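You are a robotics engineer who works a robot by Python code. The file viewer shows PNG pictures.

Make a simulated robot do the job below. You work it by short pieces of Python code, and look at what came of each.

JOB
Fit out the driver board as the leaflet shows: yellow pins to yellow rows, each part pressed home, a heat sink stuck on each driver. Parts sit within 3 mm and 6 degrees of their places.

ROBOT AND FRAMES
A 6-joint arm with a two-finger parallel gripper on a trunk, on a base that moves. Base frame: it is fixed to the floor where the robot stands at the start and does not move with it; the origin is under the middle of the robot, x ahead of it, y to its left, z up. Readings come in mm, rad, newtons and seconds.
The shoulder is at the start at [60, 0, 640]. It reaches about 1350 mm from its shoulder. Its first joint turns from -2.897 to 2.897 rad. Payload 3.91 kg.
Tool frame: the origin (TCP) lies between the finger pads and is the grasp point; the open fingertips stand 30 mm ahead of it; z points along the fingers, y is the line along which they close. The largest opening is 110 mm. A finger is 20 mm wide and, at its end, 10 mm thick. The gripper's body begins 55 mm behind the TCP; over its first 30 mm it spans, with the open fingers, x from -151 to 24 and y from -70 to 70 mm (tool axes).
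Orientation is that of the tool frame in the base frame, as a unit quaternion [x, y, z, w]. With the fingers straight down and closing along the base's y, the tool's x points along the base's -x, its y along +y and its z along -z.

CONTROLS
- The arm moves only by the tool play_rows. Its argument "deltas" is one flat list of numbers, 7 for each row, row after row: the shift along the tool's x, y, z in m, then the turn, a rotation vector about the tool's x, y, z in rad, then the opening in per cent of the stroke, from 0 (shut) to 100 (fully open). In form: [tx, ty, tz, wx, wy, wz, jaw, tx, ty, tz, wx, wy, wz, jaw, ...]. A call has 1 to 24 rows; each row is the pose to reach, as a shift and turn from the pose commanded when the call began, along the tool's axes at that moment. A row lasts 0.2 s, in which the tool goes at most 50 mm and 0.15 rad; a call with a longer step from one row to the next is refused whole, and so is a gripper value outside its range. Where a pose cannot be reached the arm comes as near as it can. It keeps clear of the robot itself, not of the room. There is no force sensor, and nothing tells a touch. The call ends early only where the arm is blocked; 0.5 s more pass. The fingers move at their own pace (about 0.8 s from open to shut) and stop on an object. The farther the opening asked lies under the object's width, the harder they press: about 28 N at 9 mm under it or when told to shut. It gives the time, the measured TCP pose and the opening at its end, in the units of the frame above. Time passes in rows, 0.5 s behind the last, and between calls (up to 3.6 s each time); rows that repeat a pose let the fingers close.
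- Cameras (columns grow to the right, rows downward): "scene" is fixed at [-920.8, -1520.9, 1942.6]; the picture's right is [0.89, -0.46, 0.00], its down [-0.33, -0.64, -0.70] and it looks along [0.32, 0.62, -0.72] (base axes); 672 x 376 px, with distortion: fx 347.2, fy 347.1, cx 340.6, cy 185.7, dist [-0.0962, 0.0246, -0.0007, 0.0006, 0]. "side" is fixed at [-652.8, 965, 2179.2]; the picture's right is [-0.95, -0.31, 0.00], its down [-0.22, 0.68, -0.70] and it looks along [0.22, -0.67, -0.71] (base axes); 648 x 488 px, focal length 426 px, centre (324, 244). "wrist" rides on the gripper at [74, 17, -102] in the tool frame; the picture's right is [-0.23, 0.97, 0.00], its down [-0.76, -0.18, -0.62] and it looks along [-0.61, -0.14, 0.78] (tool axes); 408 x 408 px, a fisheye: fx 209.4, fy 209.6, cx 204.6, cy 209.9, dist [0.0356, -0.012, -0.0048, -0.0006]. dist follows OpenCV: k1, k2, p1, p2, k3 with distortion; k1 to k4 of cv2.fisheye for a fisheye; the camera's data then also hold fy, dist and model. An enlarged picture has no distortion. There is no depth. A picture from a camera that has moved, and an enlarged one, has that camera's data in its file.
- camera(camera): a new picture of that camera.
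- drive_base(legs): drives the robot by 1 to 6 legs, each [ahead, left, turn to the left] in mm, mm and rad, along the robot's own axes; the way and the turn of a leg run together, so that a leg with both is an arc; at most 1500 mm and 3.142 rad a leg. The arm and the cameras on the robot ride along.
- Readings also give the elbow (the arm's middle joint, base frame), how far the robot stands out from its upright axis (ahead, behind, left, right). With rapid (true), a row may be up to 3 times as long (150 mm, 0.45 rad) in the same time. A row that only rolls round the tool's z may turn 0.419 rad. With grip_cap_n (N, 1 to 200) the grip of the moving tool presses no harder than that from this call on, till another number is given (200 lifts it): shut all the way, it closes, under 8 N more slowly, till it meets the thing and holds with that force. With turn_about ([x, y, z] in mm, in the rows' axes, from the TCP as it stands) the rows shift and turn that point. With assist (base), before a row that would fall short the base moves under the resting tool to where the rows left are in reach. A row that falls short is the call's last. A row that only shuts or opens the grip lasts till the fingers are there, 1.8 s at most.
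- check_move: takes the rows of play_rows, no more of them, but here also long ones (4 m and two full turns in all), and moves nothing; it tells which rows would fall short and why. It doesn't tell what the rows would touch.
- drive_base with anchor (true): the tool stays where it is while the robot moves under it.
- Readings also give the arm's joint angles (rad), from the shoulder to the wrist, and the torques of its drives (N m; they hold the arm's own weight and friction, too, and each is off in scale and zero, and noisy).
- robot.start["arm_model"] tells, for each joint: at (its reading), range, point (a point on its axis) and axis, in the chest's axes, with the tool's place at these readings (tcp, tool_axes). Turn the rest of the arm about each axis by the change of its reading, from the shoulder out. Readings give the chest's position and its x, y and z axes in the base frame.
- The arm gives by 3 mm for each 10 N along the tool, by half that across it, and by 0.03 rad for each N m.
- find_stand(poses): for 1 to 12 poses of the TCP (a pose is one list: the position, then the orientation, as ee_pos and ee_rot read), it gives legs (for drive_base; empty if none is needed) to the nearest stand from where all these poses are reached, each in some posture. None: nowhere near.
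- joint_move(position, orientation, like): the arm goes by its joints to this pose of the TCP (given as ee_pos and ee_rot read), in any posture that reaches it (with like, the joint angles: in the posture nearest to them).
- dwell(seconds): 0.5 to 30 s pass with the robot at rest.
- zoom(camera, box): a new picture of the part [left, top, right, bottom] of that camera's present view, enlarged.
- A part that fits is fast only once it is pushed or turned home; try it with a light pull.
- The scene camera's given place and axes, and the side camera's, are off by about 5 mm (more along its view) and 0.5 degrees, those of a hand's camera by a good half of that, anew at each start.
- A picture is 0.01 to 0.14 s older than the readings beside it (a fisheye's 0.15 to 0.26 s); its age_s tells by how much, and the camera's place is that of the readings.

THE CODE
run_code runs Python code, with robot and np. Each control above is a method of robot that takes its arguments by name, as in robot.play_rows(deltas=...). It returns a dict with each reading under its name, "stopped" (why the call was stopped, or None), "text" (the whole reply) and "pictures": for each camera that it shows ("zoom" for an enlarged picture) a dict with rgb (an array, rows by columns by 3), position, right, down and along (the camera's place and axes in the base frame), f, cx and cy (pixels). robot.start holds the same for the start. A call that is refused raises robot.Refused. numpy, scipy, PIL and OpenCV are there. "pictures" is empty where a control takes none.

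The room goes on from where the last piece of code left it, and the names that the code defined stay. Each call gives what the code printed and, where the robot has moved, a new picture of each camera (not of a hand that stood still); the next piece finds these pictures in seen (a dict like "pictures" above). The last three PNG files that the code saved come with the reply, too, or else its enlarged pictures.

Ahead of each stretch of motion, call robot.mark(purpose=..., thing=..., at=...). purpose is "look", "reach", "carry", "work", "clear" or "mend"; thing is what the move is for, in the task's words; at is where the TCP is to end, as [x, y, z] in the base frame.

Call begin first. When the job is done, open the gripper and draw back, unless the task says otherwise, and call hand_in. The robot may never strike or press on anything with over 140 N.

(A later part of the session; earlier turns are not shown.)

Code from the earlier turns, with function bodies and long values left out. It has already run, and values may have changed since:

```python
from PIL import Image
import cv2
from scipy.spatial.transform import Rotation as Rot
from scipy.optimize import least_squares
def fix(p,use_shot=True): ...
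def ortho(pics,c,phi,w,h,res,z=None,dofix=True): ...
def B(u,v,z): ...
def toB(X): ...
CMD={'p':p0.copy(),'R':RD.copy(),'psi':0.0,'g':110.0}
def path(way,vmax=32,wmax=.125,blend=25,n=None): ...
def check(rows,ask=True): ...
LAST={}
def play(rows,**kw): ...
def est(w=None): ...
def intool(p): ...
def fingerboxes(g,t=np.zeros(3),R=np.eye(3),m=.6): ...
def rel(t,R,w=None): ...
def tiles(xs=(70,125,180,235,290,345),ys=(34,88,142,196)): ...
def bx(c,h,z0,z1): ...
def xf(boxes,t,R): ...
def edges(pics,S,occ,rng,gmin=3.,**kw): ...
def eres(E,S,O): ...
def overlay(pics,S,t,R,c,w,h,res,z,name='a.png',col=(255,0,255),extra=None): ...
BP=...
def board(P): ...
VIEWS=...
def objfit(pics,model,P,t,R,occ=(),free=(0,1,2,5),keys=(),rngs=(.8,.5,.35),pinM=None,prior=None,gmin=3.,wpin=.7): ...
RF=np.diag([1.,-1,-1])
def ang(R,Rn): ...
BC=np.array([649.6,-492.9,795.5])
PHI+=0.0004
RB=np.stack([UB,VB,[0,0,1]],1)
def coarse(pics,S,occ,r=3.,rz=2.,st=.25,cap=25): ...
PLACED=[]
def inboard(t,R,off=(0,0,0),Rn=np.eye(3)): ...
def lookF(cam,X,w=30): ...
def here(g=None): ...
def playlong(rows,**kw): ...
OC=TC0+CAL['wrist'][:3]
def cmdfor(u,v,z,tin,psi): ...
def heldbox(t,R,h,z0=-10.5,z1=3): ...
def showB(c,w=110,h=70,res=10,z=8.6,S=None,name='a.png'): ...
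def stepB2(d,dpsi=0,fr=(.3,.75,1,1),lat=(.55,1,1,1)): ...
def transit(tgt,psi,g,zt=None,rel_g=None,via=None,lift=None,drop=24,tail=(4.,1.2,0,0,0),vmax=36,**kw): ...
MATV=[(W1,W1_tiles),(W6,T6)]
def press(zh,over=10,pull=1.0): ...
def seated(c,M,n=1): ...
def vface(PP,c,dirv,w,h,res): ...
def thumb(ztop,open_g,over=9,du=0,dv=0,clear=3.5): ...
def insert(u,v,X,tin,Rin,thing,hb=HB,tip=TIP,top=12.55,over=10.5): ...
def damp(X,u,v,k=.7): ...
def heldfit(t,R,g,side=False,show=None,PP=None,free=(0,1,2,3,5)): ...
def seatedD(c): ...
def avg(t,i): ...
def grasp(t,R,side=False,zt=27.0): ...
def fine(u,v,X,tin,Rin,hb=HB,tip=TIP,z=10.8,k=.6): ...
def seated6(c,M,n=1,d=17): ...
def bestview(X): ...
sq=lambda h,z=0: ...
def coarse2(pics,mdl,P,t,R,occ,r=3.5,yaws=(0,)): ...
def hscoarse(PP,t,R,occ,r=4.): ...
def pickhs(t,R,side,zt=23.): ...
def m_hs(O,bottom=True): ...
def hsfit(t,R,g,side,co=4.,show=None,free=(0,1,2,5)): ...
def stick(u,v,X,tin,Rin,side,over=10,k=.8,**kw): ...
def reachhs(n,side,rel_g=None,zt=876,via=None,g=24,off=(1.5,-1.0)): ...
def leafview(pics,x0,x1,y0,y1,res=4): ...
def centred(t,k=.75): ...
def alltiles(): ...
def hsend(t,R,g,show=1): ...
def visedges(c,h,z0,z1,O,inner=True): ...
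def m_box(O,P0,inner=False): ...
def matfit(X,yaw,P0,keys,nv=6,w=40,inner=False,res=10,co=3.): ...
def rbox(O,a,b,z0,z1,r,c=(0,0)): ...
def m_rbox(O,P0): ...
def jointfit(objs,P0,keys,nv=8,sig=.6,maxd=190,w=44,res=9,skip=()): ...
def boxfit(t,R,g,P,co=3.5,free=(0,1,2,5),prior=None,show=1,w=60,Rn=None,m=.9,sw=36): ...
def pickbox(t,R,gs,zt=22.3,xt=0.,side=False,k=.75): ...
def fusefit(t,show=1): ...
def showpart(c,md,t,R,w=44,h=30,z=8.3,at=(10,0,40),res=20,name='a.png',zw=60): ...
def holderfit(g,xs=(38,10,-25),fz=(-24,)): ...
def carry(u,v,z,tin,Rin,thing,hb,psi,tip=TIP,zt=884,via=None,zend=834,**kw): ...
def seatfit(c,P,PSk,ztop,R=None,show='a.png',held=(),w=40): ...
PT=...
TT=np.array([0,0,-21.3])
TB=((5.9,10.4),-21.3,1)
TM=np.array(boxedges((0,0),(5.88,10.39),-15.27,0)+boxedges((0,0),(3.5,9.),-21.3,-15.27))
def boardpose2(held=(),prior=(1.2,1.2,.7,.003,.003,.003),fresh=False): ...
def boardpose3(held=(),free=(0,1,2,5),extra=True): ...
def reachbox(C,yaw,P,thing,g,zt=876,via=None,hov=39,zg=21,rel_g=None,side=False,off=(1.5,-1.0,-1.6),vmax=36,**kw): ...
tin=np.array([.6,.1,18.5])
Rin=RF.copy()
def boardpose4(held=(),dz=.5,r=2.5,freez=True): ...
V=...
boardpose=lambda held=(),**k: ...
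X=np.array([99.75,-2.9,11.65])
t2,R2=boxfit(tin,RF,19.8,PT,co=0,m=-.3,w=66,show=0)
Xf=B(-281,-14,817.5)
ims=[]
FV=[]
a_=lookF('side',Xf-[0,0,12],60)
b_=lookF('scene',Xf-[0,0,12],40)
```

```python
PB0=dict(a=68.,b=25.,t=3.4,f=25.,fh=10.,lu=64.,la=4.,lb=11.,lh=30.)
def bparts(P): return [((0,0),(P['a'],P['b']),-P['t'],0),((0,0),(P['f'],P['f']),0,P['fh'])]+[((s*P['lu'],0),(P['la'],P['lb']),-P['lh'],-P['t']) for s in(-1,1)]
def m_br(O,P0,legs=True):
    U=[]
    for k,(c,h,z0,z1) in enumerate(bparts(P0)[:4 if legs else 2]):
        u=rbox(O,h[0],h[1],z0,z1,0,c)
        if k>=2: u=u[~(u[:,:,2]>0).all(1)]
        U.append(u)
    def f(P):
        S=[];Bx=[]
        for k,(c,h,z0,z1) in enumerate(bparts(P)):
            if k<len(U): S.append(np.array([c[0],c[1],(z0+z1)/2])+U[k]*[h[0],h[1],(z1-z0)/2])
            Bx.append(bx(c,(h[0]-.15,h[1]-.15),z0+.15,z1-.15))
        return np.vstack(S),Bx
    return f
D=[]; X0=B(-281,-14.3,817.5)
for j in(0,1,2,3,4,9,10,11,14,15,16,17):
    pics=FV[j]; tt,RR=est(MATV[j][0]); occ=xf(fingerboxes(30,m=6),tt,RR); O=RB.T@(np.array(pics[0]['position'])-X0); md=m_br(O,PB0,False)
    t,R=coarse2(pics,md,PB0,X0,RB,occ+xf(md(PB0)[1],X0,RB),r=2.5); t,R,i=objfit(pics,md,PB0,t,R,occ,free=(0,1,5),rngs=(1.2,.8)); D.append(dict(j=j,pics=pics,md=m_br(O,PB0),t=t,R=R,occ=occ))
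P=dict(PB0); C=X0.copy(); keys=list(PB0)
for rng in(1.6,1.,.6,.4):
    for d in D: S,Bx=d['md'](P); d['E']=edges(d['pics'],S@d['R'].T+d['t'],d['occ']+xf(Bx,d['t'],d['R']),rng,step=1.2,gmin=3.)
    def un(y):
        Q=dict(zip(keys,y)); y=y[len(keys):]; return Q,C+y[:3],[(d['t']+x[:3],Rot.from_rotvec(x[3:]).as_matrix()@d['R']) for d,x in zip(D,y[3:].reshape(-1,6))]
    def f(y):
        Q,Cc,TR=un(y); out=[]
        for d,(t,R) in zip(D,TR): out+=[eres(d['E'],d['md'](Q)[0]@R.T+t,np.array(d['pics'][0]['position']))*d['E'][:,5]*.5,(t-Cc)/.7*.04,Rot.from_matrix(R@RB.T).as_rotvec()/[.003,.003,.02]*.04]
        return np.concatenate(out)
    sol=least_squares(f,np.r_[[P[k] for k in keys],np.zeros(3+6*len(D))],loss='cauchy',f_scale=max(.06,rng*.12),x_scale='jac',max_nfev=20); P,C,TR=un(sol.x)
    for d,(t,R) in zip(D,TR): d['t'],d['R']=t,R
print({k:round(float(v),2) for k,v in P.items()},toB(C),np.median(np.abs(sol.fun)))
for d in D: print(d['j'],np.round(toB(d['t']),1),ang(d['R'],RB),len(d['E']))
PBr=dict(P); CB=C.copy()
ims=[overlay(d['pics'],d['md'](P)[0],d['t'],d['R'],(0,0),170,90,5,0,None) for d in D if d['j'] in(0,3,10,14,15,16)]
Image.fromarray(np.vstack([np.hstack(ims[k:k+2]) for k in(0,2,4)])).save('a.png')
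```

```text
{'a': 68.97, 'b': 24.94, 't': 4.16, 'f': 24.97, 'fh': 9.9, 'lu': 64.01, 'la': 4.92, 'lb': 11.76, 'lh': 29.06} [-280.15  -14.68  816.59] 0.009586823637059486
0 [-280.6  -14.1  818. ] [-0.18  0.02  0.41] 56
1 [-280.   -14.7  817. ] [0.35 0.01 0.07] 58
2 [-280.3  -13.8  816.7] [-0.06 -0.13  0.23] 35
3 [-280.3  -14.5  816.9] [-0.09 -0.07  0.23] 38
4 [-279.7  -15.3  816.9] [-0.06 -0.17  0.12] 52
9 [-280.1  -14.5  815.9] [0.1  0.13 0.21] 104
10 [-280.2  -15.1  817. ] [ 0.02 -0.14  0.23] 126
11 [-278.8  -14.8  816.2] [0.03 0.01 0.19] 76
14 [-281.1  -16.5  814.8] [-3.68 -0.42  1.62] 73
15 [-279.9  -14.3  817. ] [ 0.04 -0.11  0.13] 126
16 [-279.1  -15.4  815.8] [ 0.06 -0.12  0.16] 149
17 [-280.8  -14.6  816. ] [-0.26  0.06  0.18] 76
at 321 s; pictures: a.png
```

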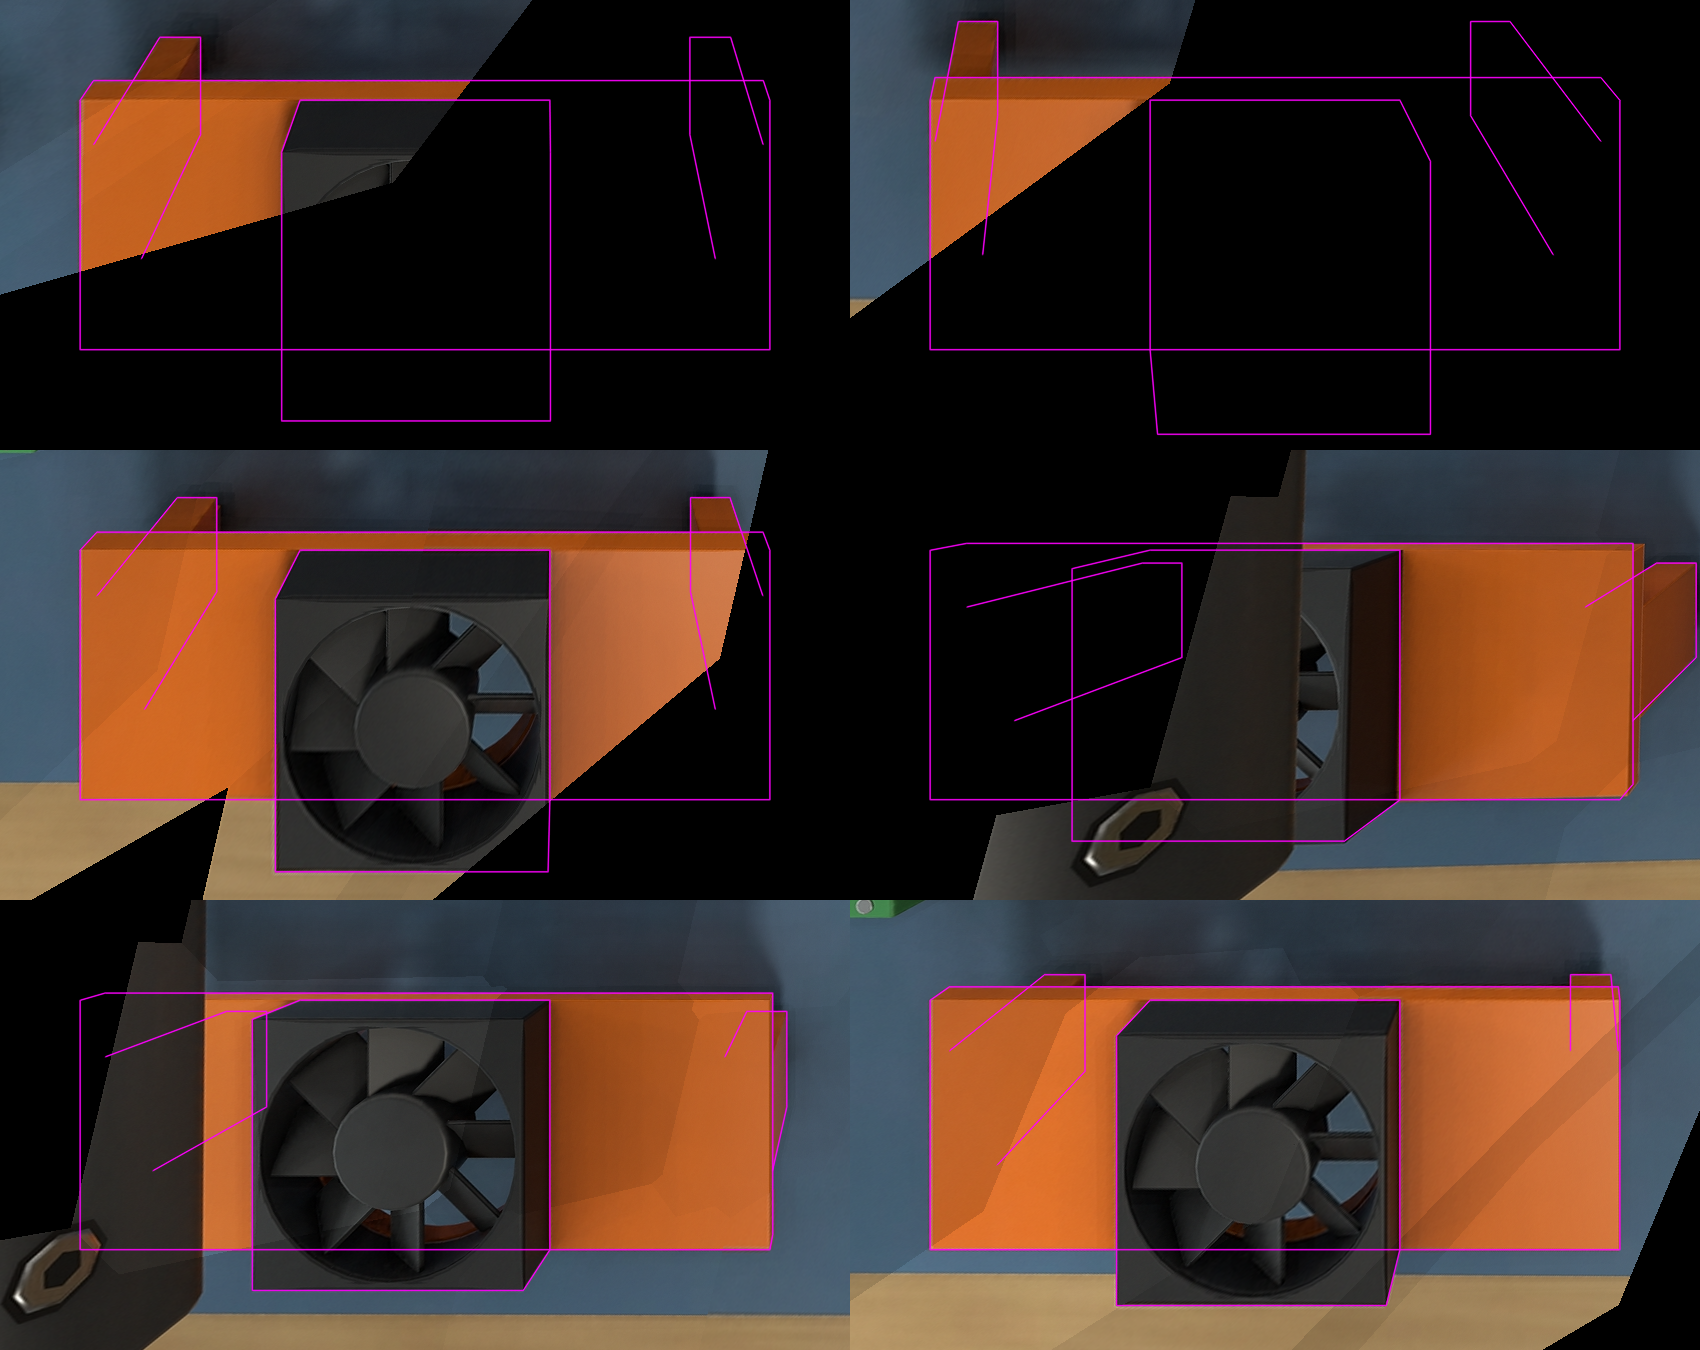

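```python
PBr=dict(a=68.97,b=24.95,t=4.05,f=24.97,fh=9.95,lu=64.,la=4.95,lb=11.8,lh=29.)
def brfit(t,R,g,co=3.,free=(0,1,2,5),show=1,m=1.,pics=None):
    t=np.array(t,float); PP=pics or [intool(q) for q in tiles(xs=(123,177,231,285),ys=(34,88,142,196,240))]; occ=fingerboxes(g,m=m); md=m_br(R.T@(OC-t),PBr,False)
    if co: t=t+coarse(PP,md(PBr)[0]@R.T+t,occ+xf(md(PBr)[1],t,R),r=co,rz=2.)
    t,R,i=objfit(PP,md,PBr,t,R,occ,free=(0,1,2,5),rngs=(.9,.6)); t,R,i=objfit(PP,md,PBr,t,R,occ,free=free,rngs=(.5,.35))
    print('bridge in tool',t,'deg',ang(R,RF),i['n'],round(i['med'],3),'sd',i['sd'][:3],np.degrees(i['sd'][3:]))
    if show: overlay(PP,md(PBr)[0],t,R,(10,0),140,90,8,0)
    return t,R,PP
P_=CB+[1.5,-1.0,-1.6]; ps=PHI+np.radians(90.18)
rows=transit(P_+[0,0,46],ps,63,zt=890,rel_g=29,tail=(4,1.2,0,0),lift=22); c=check(rows,False); print(np.round(np.c_[[toB(x[:3]) for x in rows],rows[:,4]],1)); assert c>8
```

```text
rows 21 max step 31.0 mm 0.000 rad leaflet {'body': 117, 'box': 124, 'cam': 181, 'wrist': 155}
[[  99.     1.   838.2   29. ]
 [  99.     1.   844.5   29. ]
 [  99.     1.   861.8   29. ]
 [  89.2    0.6  884.6   29.9]
 [  60.    -0.5  890.    32.5]
 [  29.1   -1.6  890.    35.3]
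 [  -1.9   -2.8  890.    38.1]
 [ -32.9   -4.   890.    40.9]
 [ -63.8   -5.2  890.    43.6]
 [ -94.8   -6.3  890.    46.4]
 [-125.8   -7.5  890.    49.2]
 [-156.8   -8.7  890.    52. ]
 [-187.7   -9.8  890.    54.8]
 [-218.7  -11.   890.    57.6]
 [-248.8  -12.1  890.    60.3]
 [-273.4  -13.1  886.1   62.5]
 [-279.   -13.3  870.7   63. ]
 [-279.   -13.3  865.    63. ]
 [-279.   -13.3  862.2   63. ]
 [-279.   -13.3  861.    63. ]
 [-279.   -13.3  861.    63. ]]
at 321 s; pictures: none, as the robot has not moved
```

```python
robot.mark(purpose='reach',thing='fan bridge',at=[float(x) for x in CB+[0,0,26]])
r=playlong(rows); t,R,PP=brfit([0,0,46],RF,r['finger_gap']); print(rel(CB,RB)[0])
```

```text
t 325.2 stopped None ee [606.4, -216.2, 862.1] err [-2.45  0.36  1.11] rot err mrad [-2.99 -4.53  2.32] gap 62.9 q [0.377, 0.023, 0.0, 1.93, -0.002, 1.183, -2.053] tq [1.56, -29.32, -0.69, -18.68, 0.08, 0.02, -0.58]
bridge in tool [-1.42  0.38 44.96] deg [0.   0.   0.14] 115 0.03 sd [0.01 0.01 0.03] [0.02]
[-1.58 -0.51 45.27]
at 325 s; pictures: scene, wrist, side, a.png
```

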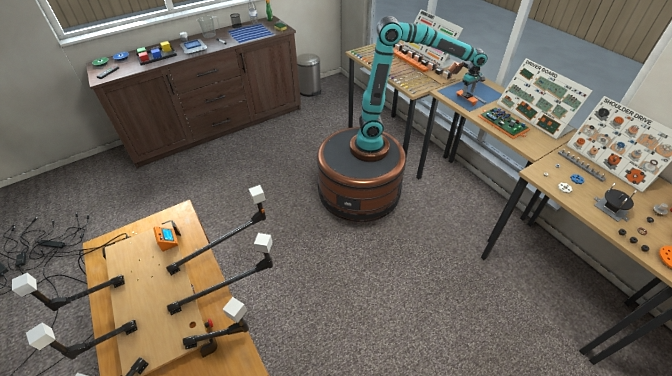

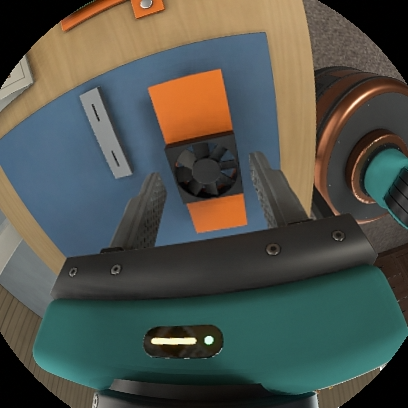

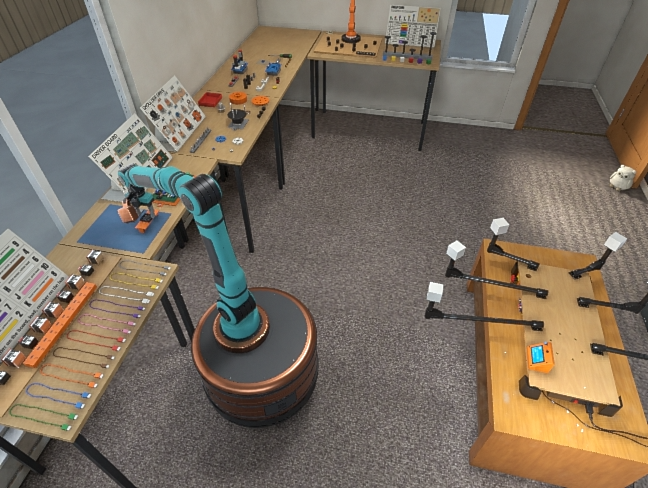

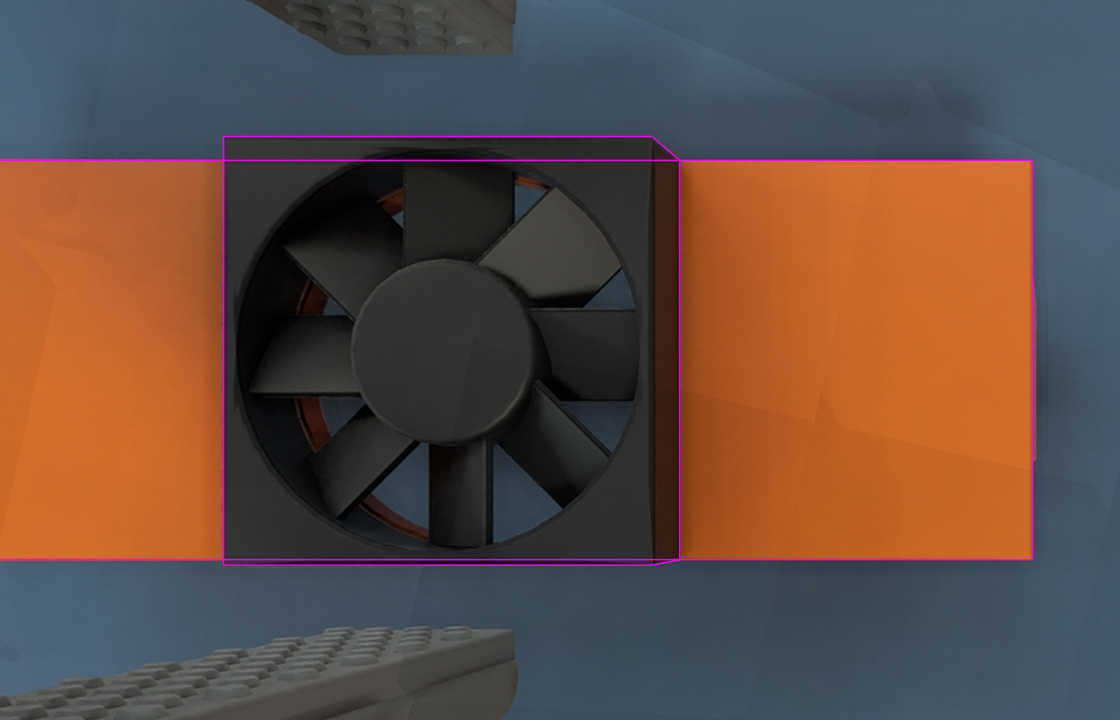

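```python
r=pickbox(t,R,[56,52,48,36],zt=26,xt=0)
tin,Rin,PP=brfit([0,0,25.5],RF,r['finger_gap'],free=(0,1,2,3,4,5),m=0.3); print(rel(CB,RB)[0],ang(rel(CB,RB)[1],RF))
```

```text
t 327.8 stopped None ee [607.5, -215.1, 843.9] err [-0.96  0.43  1.87] rot err mrad [-2.45 -2.32  3.94] gap 49.3 q [0.375, 0.035, 0.0, 1.953, 0.0, 1.152, -2.051] tq [1.29, -29.01, -1.45, -17.88, -0.14, 0.17, -0.66]
bridge in tool [ 0.07  0.09 26.01] deg [-0.47 -0.19 -0.  ] 109 0.03 sd [0.01 0.01 0.02] [0.08 0.07 0.02]
[ 0.25  0.69 25.8 ] [-0.12 -0.15  0.41]
at 328 s; pictures: scene, wrist, side, a.png
```

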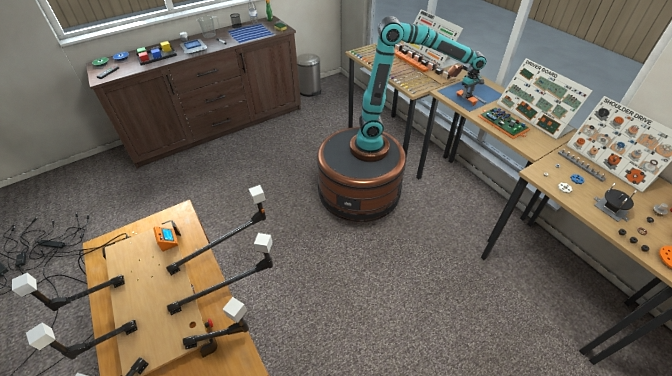

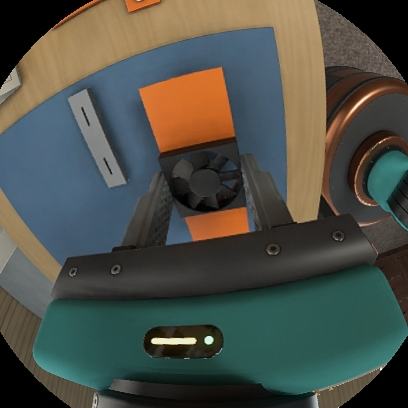

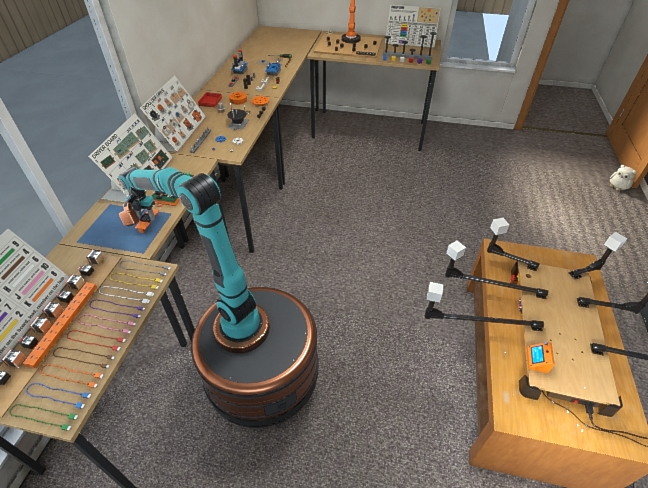

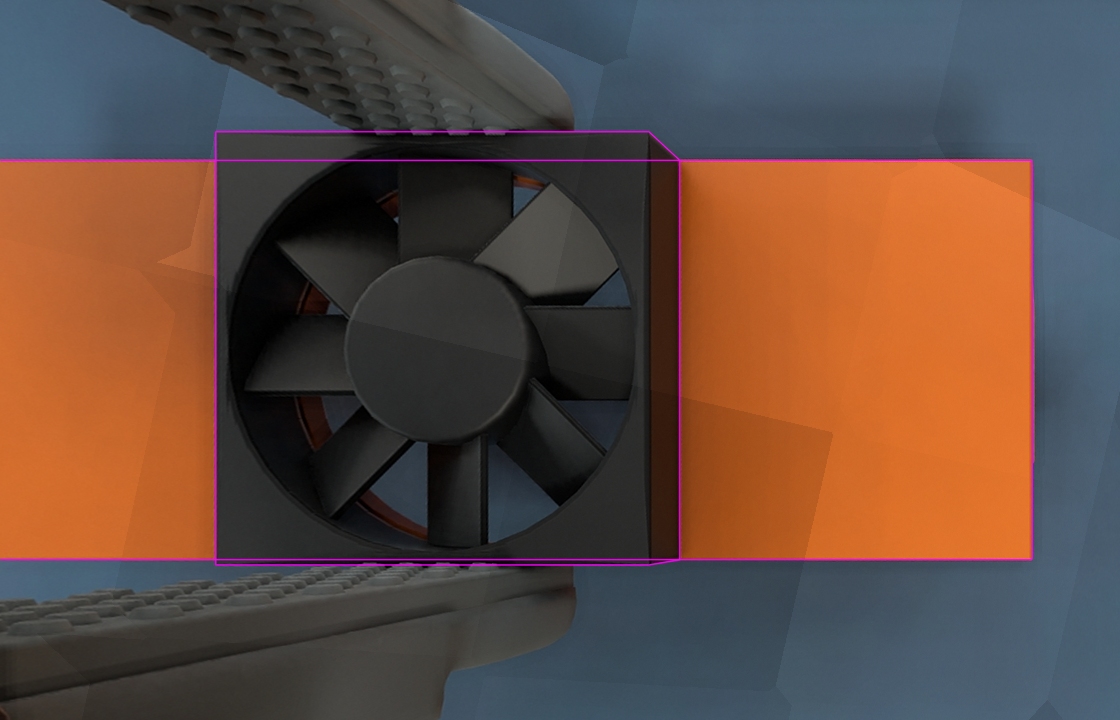

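```python
Rin=RF.copy(); tin=np.array([.07,.09,26.]); BT=np.array([0,0,-35.]); DIFF=np.array([.4,-2.4,1.3]); ps=PHI+np.radians(90.05)
def brboxes(t,R): return xf([bx(c,(h[0]+.6,h[1]+.6),z0-(6.5 if k>1 else .5),z1+.5) for k,(c,h,z0,z1) in enumerate(bparts(PBr))],t,R)
rows=transit(cmdfor(-41,20,12,tin+Rin@BT,ps),ps,CMD['g'],zt=900,vmax=30); c=check(rows,False); assert c>8; print(np.round([toB(x[:3]) for x in rows],1))
robot.mark(purpose='carry',thing='fan bridge',at=[float(x) for x in B(-41,20,BC[2]+37.5+26)])
r=playlong(rows)
t2,R2,PP=brfit(tin,RF,r['finger_gap'],co=0,free=(0,1,2,3,4,5),m=.3,show=0)
def bp5(t,R):
    global V
    gap=LAST['r']['finger_gap']; pics=[intool(q) for q in tiles(xs=(69,123,177,231,285,339),ys=(34,88,142,196,240))]
    t0,R0=rel(BC+[1.1,.4,-.2],RB); S,Bx,N=board(BP); O=R0.T@(OC-t0); ex=[]
    for c,h in(((100,-2),(5.95,11.5)),((100,-44),(5.95,11.5)),((54,46),(11,3.85)),((94,46),(11,3.85)),((56,-8),(12.4,8.95)),((23,20),(6,11.75)),((-105,20),(6,11.75))):
        ex+=[e for e in visedges(c,h,0,8.4,O,False) if min(e[0][2],e[1][2])<1]
    S=np.vstack([S,ex]); c=np.array([-41,20,0.]); S2=S-c; Bx2=[(b-c,Q,h) for b,Q,h in Bx]
    occ=fingerboxes(gap,m=1.)+brboxes(t,R)+xf(PLACED,t0,R0); t0=t0+R0@c+[0,0,.4]
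    tt=t0+coarse(pics,S2@R0.T+t0,occ+xf(Bx2,t0,R0),r=2.5,rz=1.); out=[]
    tt,RR,i=objfit(pics,lambda P:(S2,Bx2),{},tt,R0,occ,free=(0,1,2,5),rngs=(.9,.6))
    for fr in((0,1,2,5),(0,1,2,3,4,5)):
        t_,R_,i=objfit(pics,lambda P:(S2,Bx2),{},tt,RR,occ,free=fr,rngs=(.5,.4))
        VIEWS['now']=V=dict(pics=pics,t=t_-R_@c,R=R_,occ=occ); tb=-R_.T@V['t']; cb=toB(CMD['p'])-[0,0,BC[2]]
        print('TCP in board',tb,'diff',tb-cb,'tool z',R_.T[:2,2]*1000,'n',i['n'],'med',round(i['med'],3),'arm says',-R0.T@t0+c-[0,0,.4])
        out.append([inboard(t,R,[s*64,0,-35.])[0] for s in(-1,1)])
    return np.array(out)
o_=bp5(t2,R2); showB((10,0),230,160,5,8.4)
```

```text
rows 19 max step 25.1 mm 0.000 rad leaflet {'body': 113, 'box': 120, 'cam': 177, 'wrist': 151}
[[-280.1  -13.6  847.1]
 [-279.9  -13.5  861.1]
 [-274.9  -12.8  881.1]
 [-257.   -10.1  896.7]
 [-232.5   -6.4  900. ]
 [-207.7   -2.6  900. ]
 [-182.9    1.1  900. ]
 [-158.1    4.9  900. ]
 [-133.3    8.6  900. ]
 [-108.5   12.4  900. ]
 [ -83.7   16.1  900. ]
 [ -59.5   19.8  899.9]
 [ -43.3   22.2  889.4]
 [ -41.5   22.5  875.9]
 [ -41.5   22.5  871.2]
 [ -41.5   22.5  868.4]
 [ -41.5   22.5  867.2]
 [ -41.5   22.5  867.2]
 [ -41.5   22.5  867.2]]
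t 331.7 stopped None ee [666.3, -448.8, 869.0] err [-1.59  0.61  1.8 ] rot err mrad [ 0.43 -1.04  3.94] gap 49.3 q [0.639, 0.288, 0.0, 1.581, 0.0, 1.269, -2.314] tq [1.12, -45.79, -0.71, -19.51, -0.02, 0.11, -0.64]
bridge in tool [ 0.09  0.06 26.  ] deg [-0.49 -0.25 -0.02] 109 0.032 sd [0.01 0.01 0.02] [0.07 0.06 0.02]
TCP in board [-41.37  19.43  73.64] diff [ 0.1  -3.06  1.94] tool z [-0.33  1.08] n 417 med 0.069 arm says [-41.51  20.09  73.39]
part in board [-105.45   18.78   12.95] deg [-0.43  0.27  0.32]
part in board [22.55 19.49 12.34] deg [-0.43  0.27  0.32]
TCP in board [-41.41  19.57  73.56] diff [ 0.06 -2.92  1.86] tool z [ 0.32 -0.63] n 416 med 0.064 arm says [-41.51  20.09  73.39]
part in board [-105.45   18.81   12.82] deg [-0.52  0.23  0.32]
part in board [22.54 19.52 12.3 ] deg [-0.52  0.23  0.32]
at 332 s; pictures: scene, wrist, side, a.png
```

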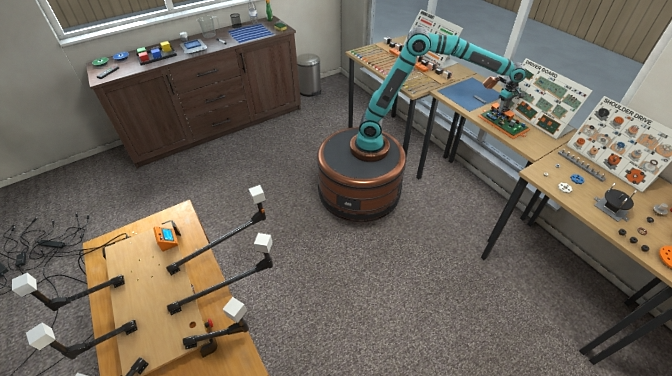

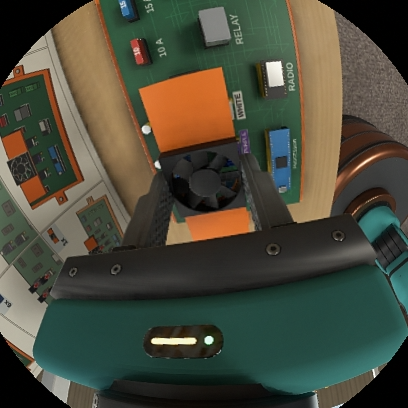

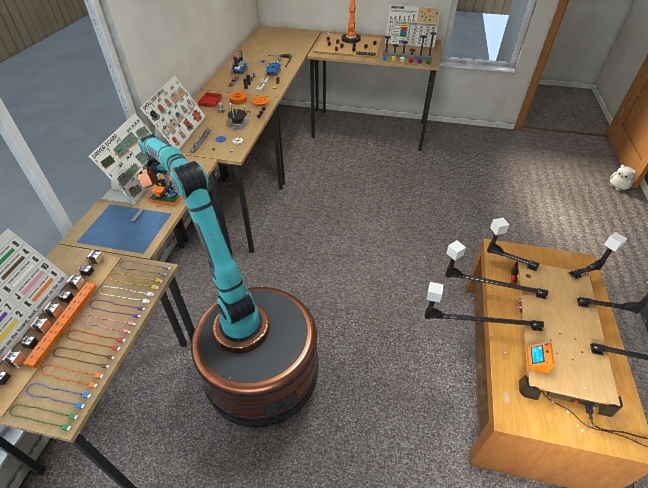

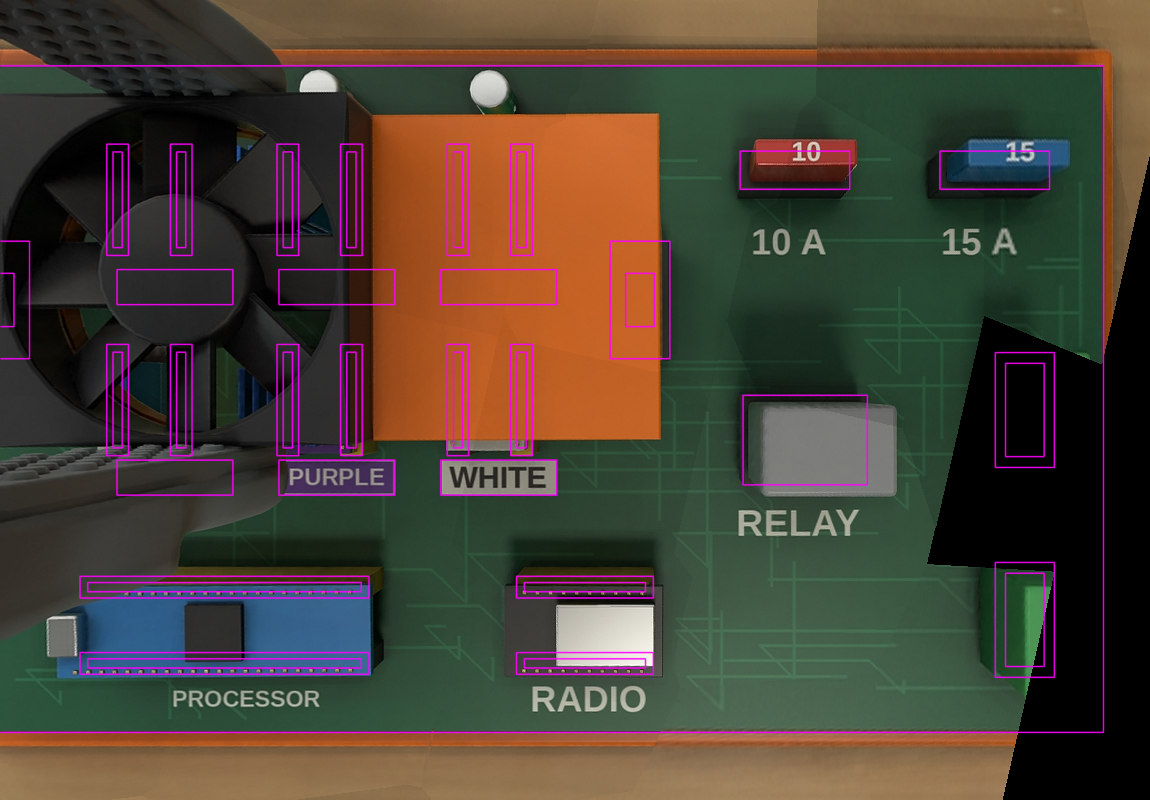

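```python
robot.mark(purpose='work',thing='fan bridge',at=[float(x) for x in B(-41,20,BC[2]+37.5+26)])
d=np.array([.28,.5,1.1-12.6])
r=play(stepB2(d,np.radians(-.28),fr=(.1,.25,.45,.65,.85,1,1,1),lat=(.5,1,1,1,1,1,1,1)))
t2,R2,PP=brfit(tin,RF,r['finger_gap'],co=0,free=(0,1,2,3,4,5),m=.3,show=0); o_=bp5(t2,R2); showB((10,0),230,160,5,8.4)
```

```text
t 333.4 stopped None ee [667.0, -449.6, 859.6] err [-1.41  0.04  3.9 ] rot err mrad [-0.63 -7.56  2.58] gap 49.3 q [0.641, 0.293, 0.0, 1.593, 0.005, 1.248, -2.309] tq [2.18, -41.27, -0.09, -18.83, -0.21, -0.44, -0.59]
bridge in tool [ 0.08  0.06 25.96] deg [-0.37 -0.22 -0.01] 109 0.033 sd [0.01 0.01 0.03] [0.08 0.06 0.03]
TCP in board [-41.2   19.81  63.76] diff [-0.01 -3.18  3.56] tool z [1.36 7.46] n 396 med 0.063 arm says [-41.79  19.65  62.88]
part in board [-105.17   20.19    2.95] deg [ 0.06  0.14 -0.19]
part in board [22.83 19.77  2.64] deg [ 0.06  0.14 -0.19]
TCP in board [-41.09  19.9   63.83] diff [ 0.1  -3.09  3.63] tool z [0.02 6.34] n 396 med 0.061 arm says [-41.79  19.65  62.88]
part in board [-105.14   20.21    3.11] deg [-0.01  0.22 -0.19]
part in board [22.86 19.78  2.63] deg [-0.01  0.22 -0.19]
at 333 s; pictures: scene, wrist, side, a.png
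```

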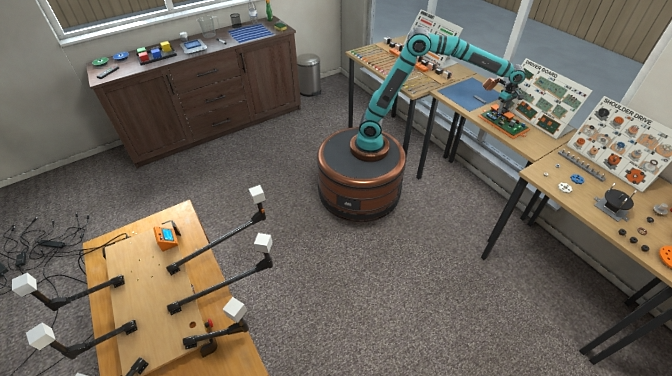

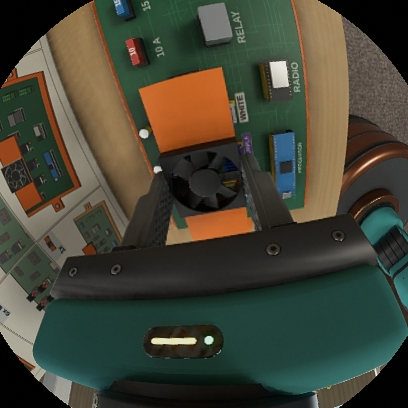

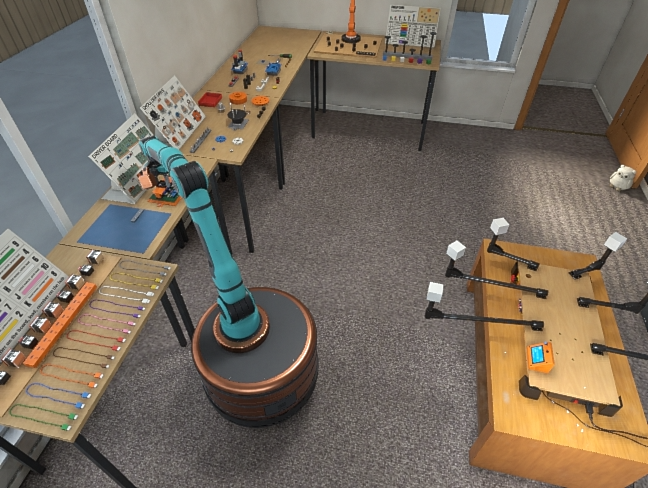

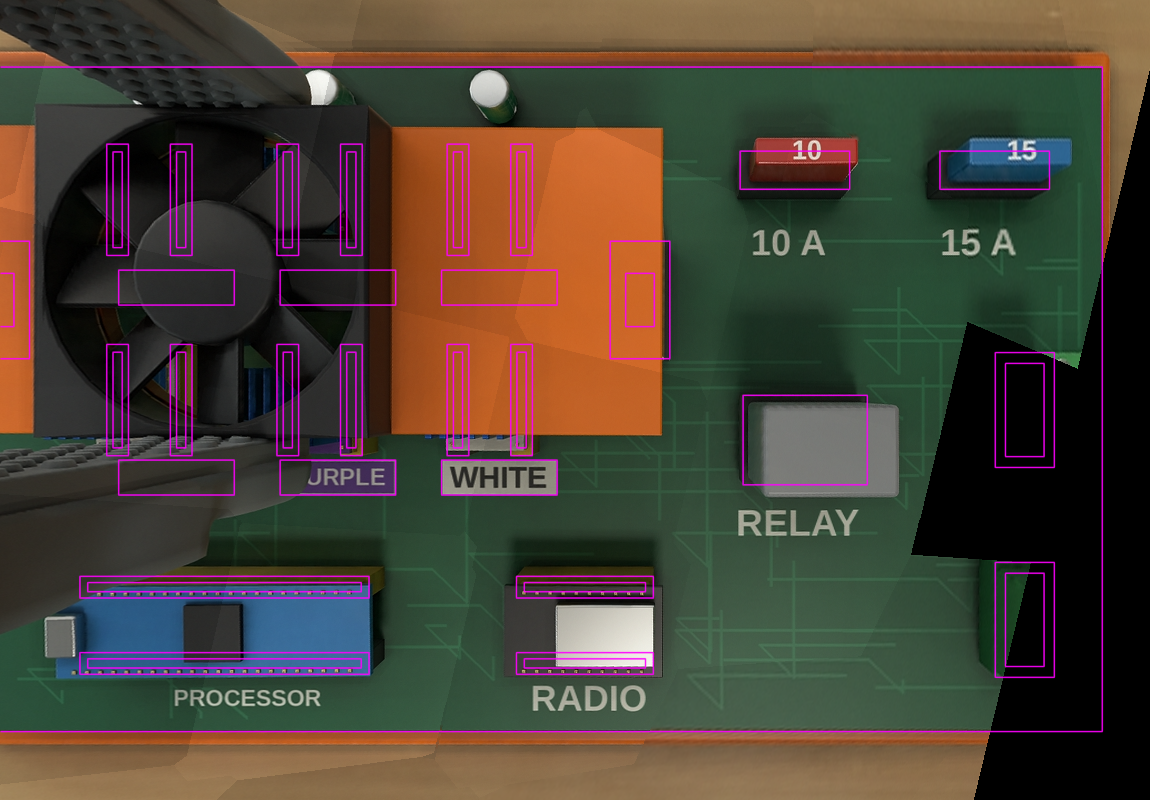

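```python
r=press(37.5+26.,over=10.5,pull=.7)
t2,R2,PP=brfit(tin,RF,r['finger_gap'],co=0,free=(0,1,2,3,4,5),m=.3,show=0); o_=bp5(t2,R2)
```

```text
t 335.5 stopped None ee [667.1, -449.6, 859.5] err [-1.31  0.04 -0.2 ] rot err mrad [-0.7  -4.17  1.31] gap 49.3 q [0.639, 0.293, 0.0, 1.592, 0.002, 1.251, -2.306] tq [-1.28, -47.66, -0.85, -24.39, 0.13, -0.81, -0.69]
bridge in tool [ 0.07  0.1  25.87] deg [-0.11 -0.23 -0.04] 111 0.033 sd [0.01 0.01 0.03] [0.08 0.06 0.03]
TCP in board [-41.17  19.88  63.66] diff [ 0.02 -3.11 -0.54] tool z [1.1  4.08] n 393 med 0.072 arm says [-40.96  19.71  62.74]
part in board [-105.18   20.17    2.99] deg [ 0.13  0.17 -0.18]
part in board [22.82 19.76  2.61] deg [ 0.13  0.17 -0.18]
TCP in board [-41.09  20.13  63.67] diff [ 0.1  -2.86 -0.53] tool z [-0.14  0.64] n 391 med 0.055 arm says [-40.96  19.71  62.74]
part in board [-105.17   20.21    3.08] deg [-0.07  0.24 -0.18]
part in board [22.83 19.8   2.54] deg [-0.07  0.24 -0.18]
at 336 s; pictures: scene, wrist, side, 2181_zoom.png, 2182_zoom.png, 2183_zoom.png
```

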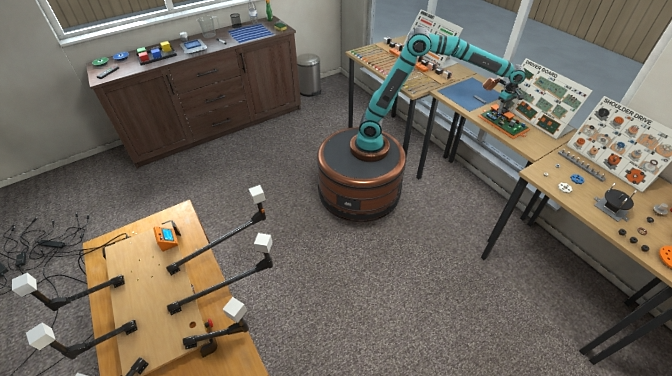

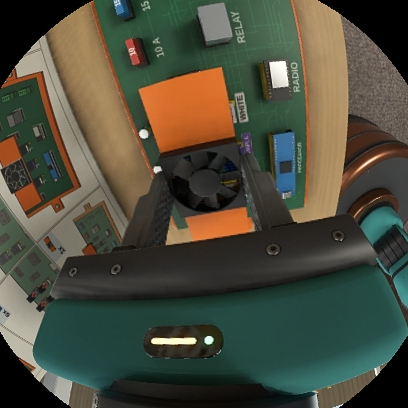

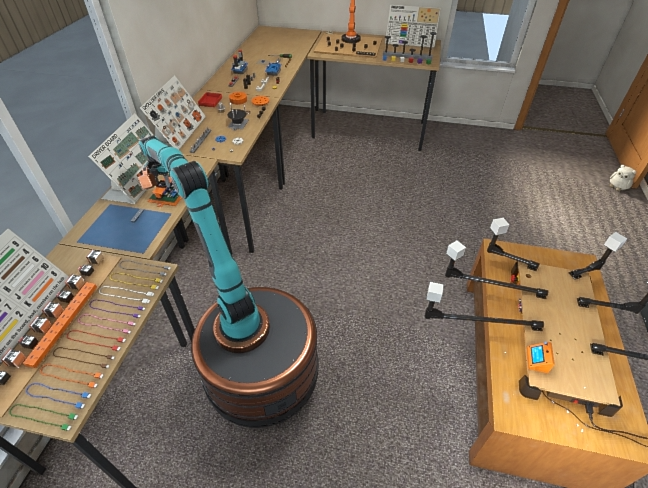

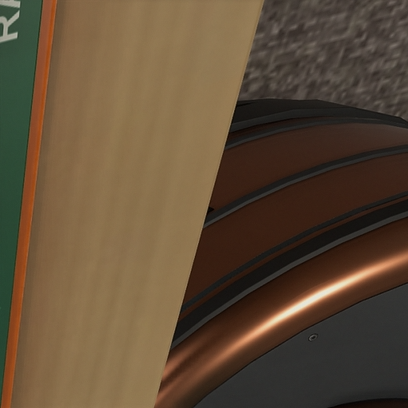

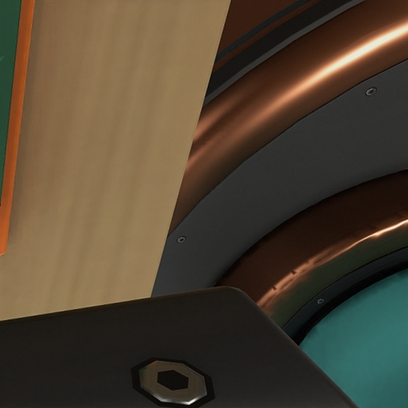

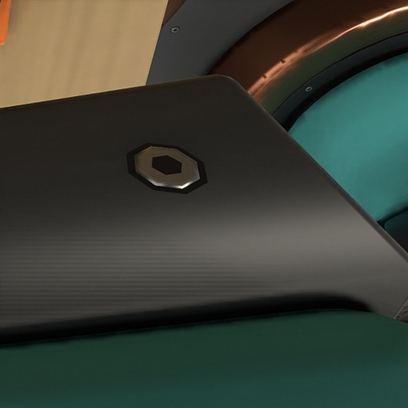

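```python
tgt=B(-75,-105,925); h=here(62); CMD['g']=62
rows=path([(np.r_[CMD['p'][:2],905],CMD['psi'],62),(tgt,CMD['psi'],62)],blend=[24],vmax=30); CMD['g']=36
rows=np.vstack([[h],rows,[rows[-1]]]); assert check(rows,True)>8; print(np.round([toB(x[:3]) for x in rows],1))
robot.mark(purpose='clear',thing='fan bridge',at=[float(x) for x in tgt])
r=play(rows)
FIN=[fix(q) for q in tiles(xs=(42,96,150,204),ys=(34,88,142,196,250))]
Image.fromarray(ortho(FIN,B(0,0,BC[2]+10),PHI,260,190,5.5,dofix=False)).save('a.png')
b_=lookF('scene',B(-10,5,810),62); Image.fromarray(b_['rgb']).resize((1344,752),Image.LANCZOS).save('b.png')
a_=lookF('side',B(-10,5,810),66); Image.fromarray(a_['rgb']).resize((1296,976),Image.LANCZOS).save('c.png')
```

```text
rows 12 max step 24.2 mm 0.000 rad leaflet {'body': 109, 'box': 116, 'cam': 173, 'wrist': 147}
every row is in reach
[[ -41.2   23.   859.7]
 [ -41.2   23.   864.5]
 [ -41.2   23.   878. ]
 [ -42.2   19.1  897.3]
 [ -47.3   -0.1  908.6]
 [ -53.4  -23.2  912.2]
 [ -59.5  -46.4  915.8]
 [ -65.5  -68.9  919.4]
 [ -70.5  -87.9  922.3]
 [ -73.8 -100.6  924.3]
 [ -75.  -105.   925. ]
 [ -75.  -105.   925. ]]
t 338.4 stopped None ee [536.2, -428.6, 927.1] err [-1.51  0.03  2.1 ] rot err mrad [ 1.28 -1.06  2.83] gap 62.4 q [0.735, 0.084, 0.0, 1.74, 0.002, 1.316, -2.402] tq [0.91, -34.29, -0.51, -19.39, -0.1, 0.13, -0.49]
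at 338 s; pictures: scene, wrist, side, a.png, b.png, c.png
```

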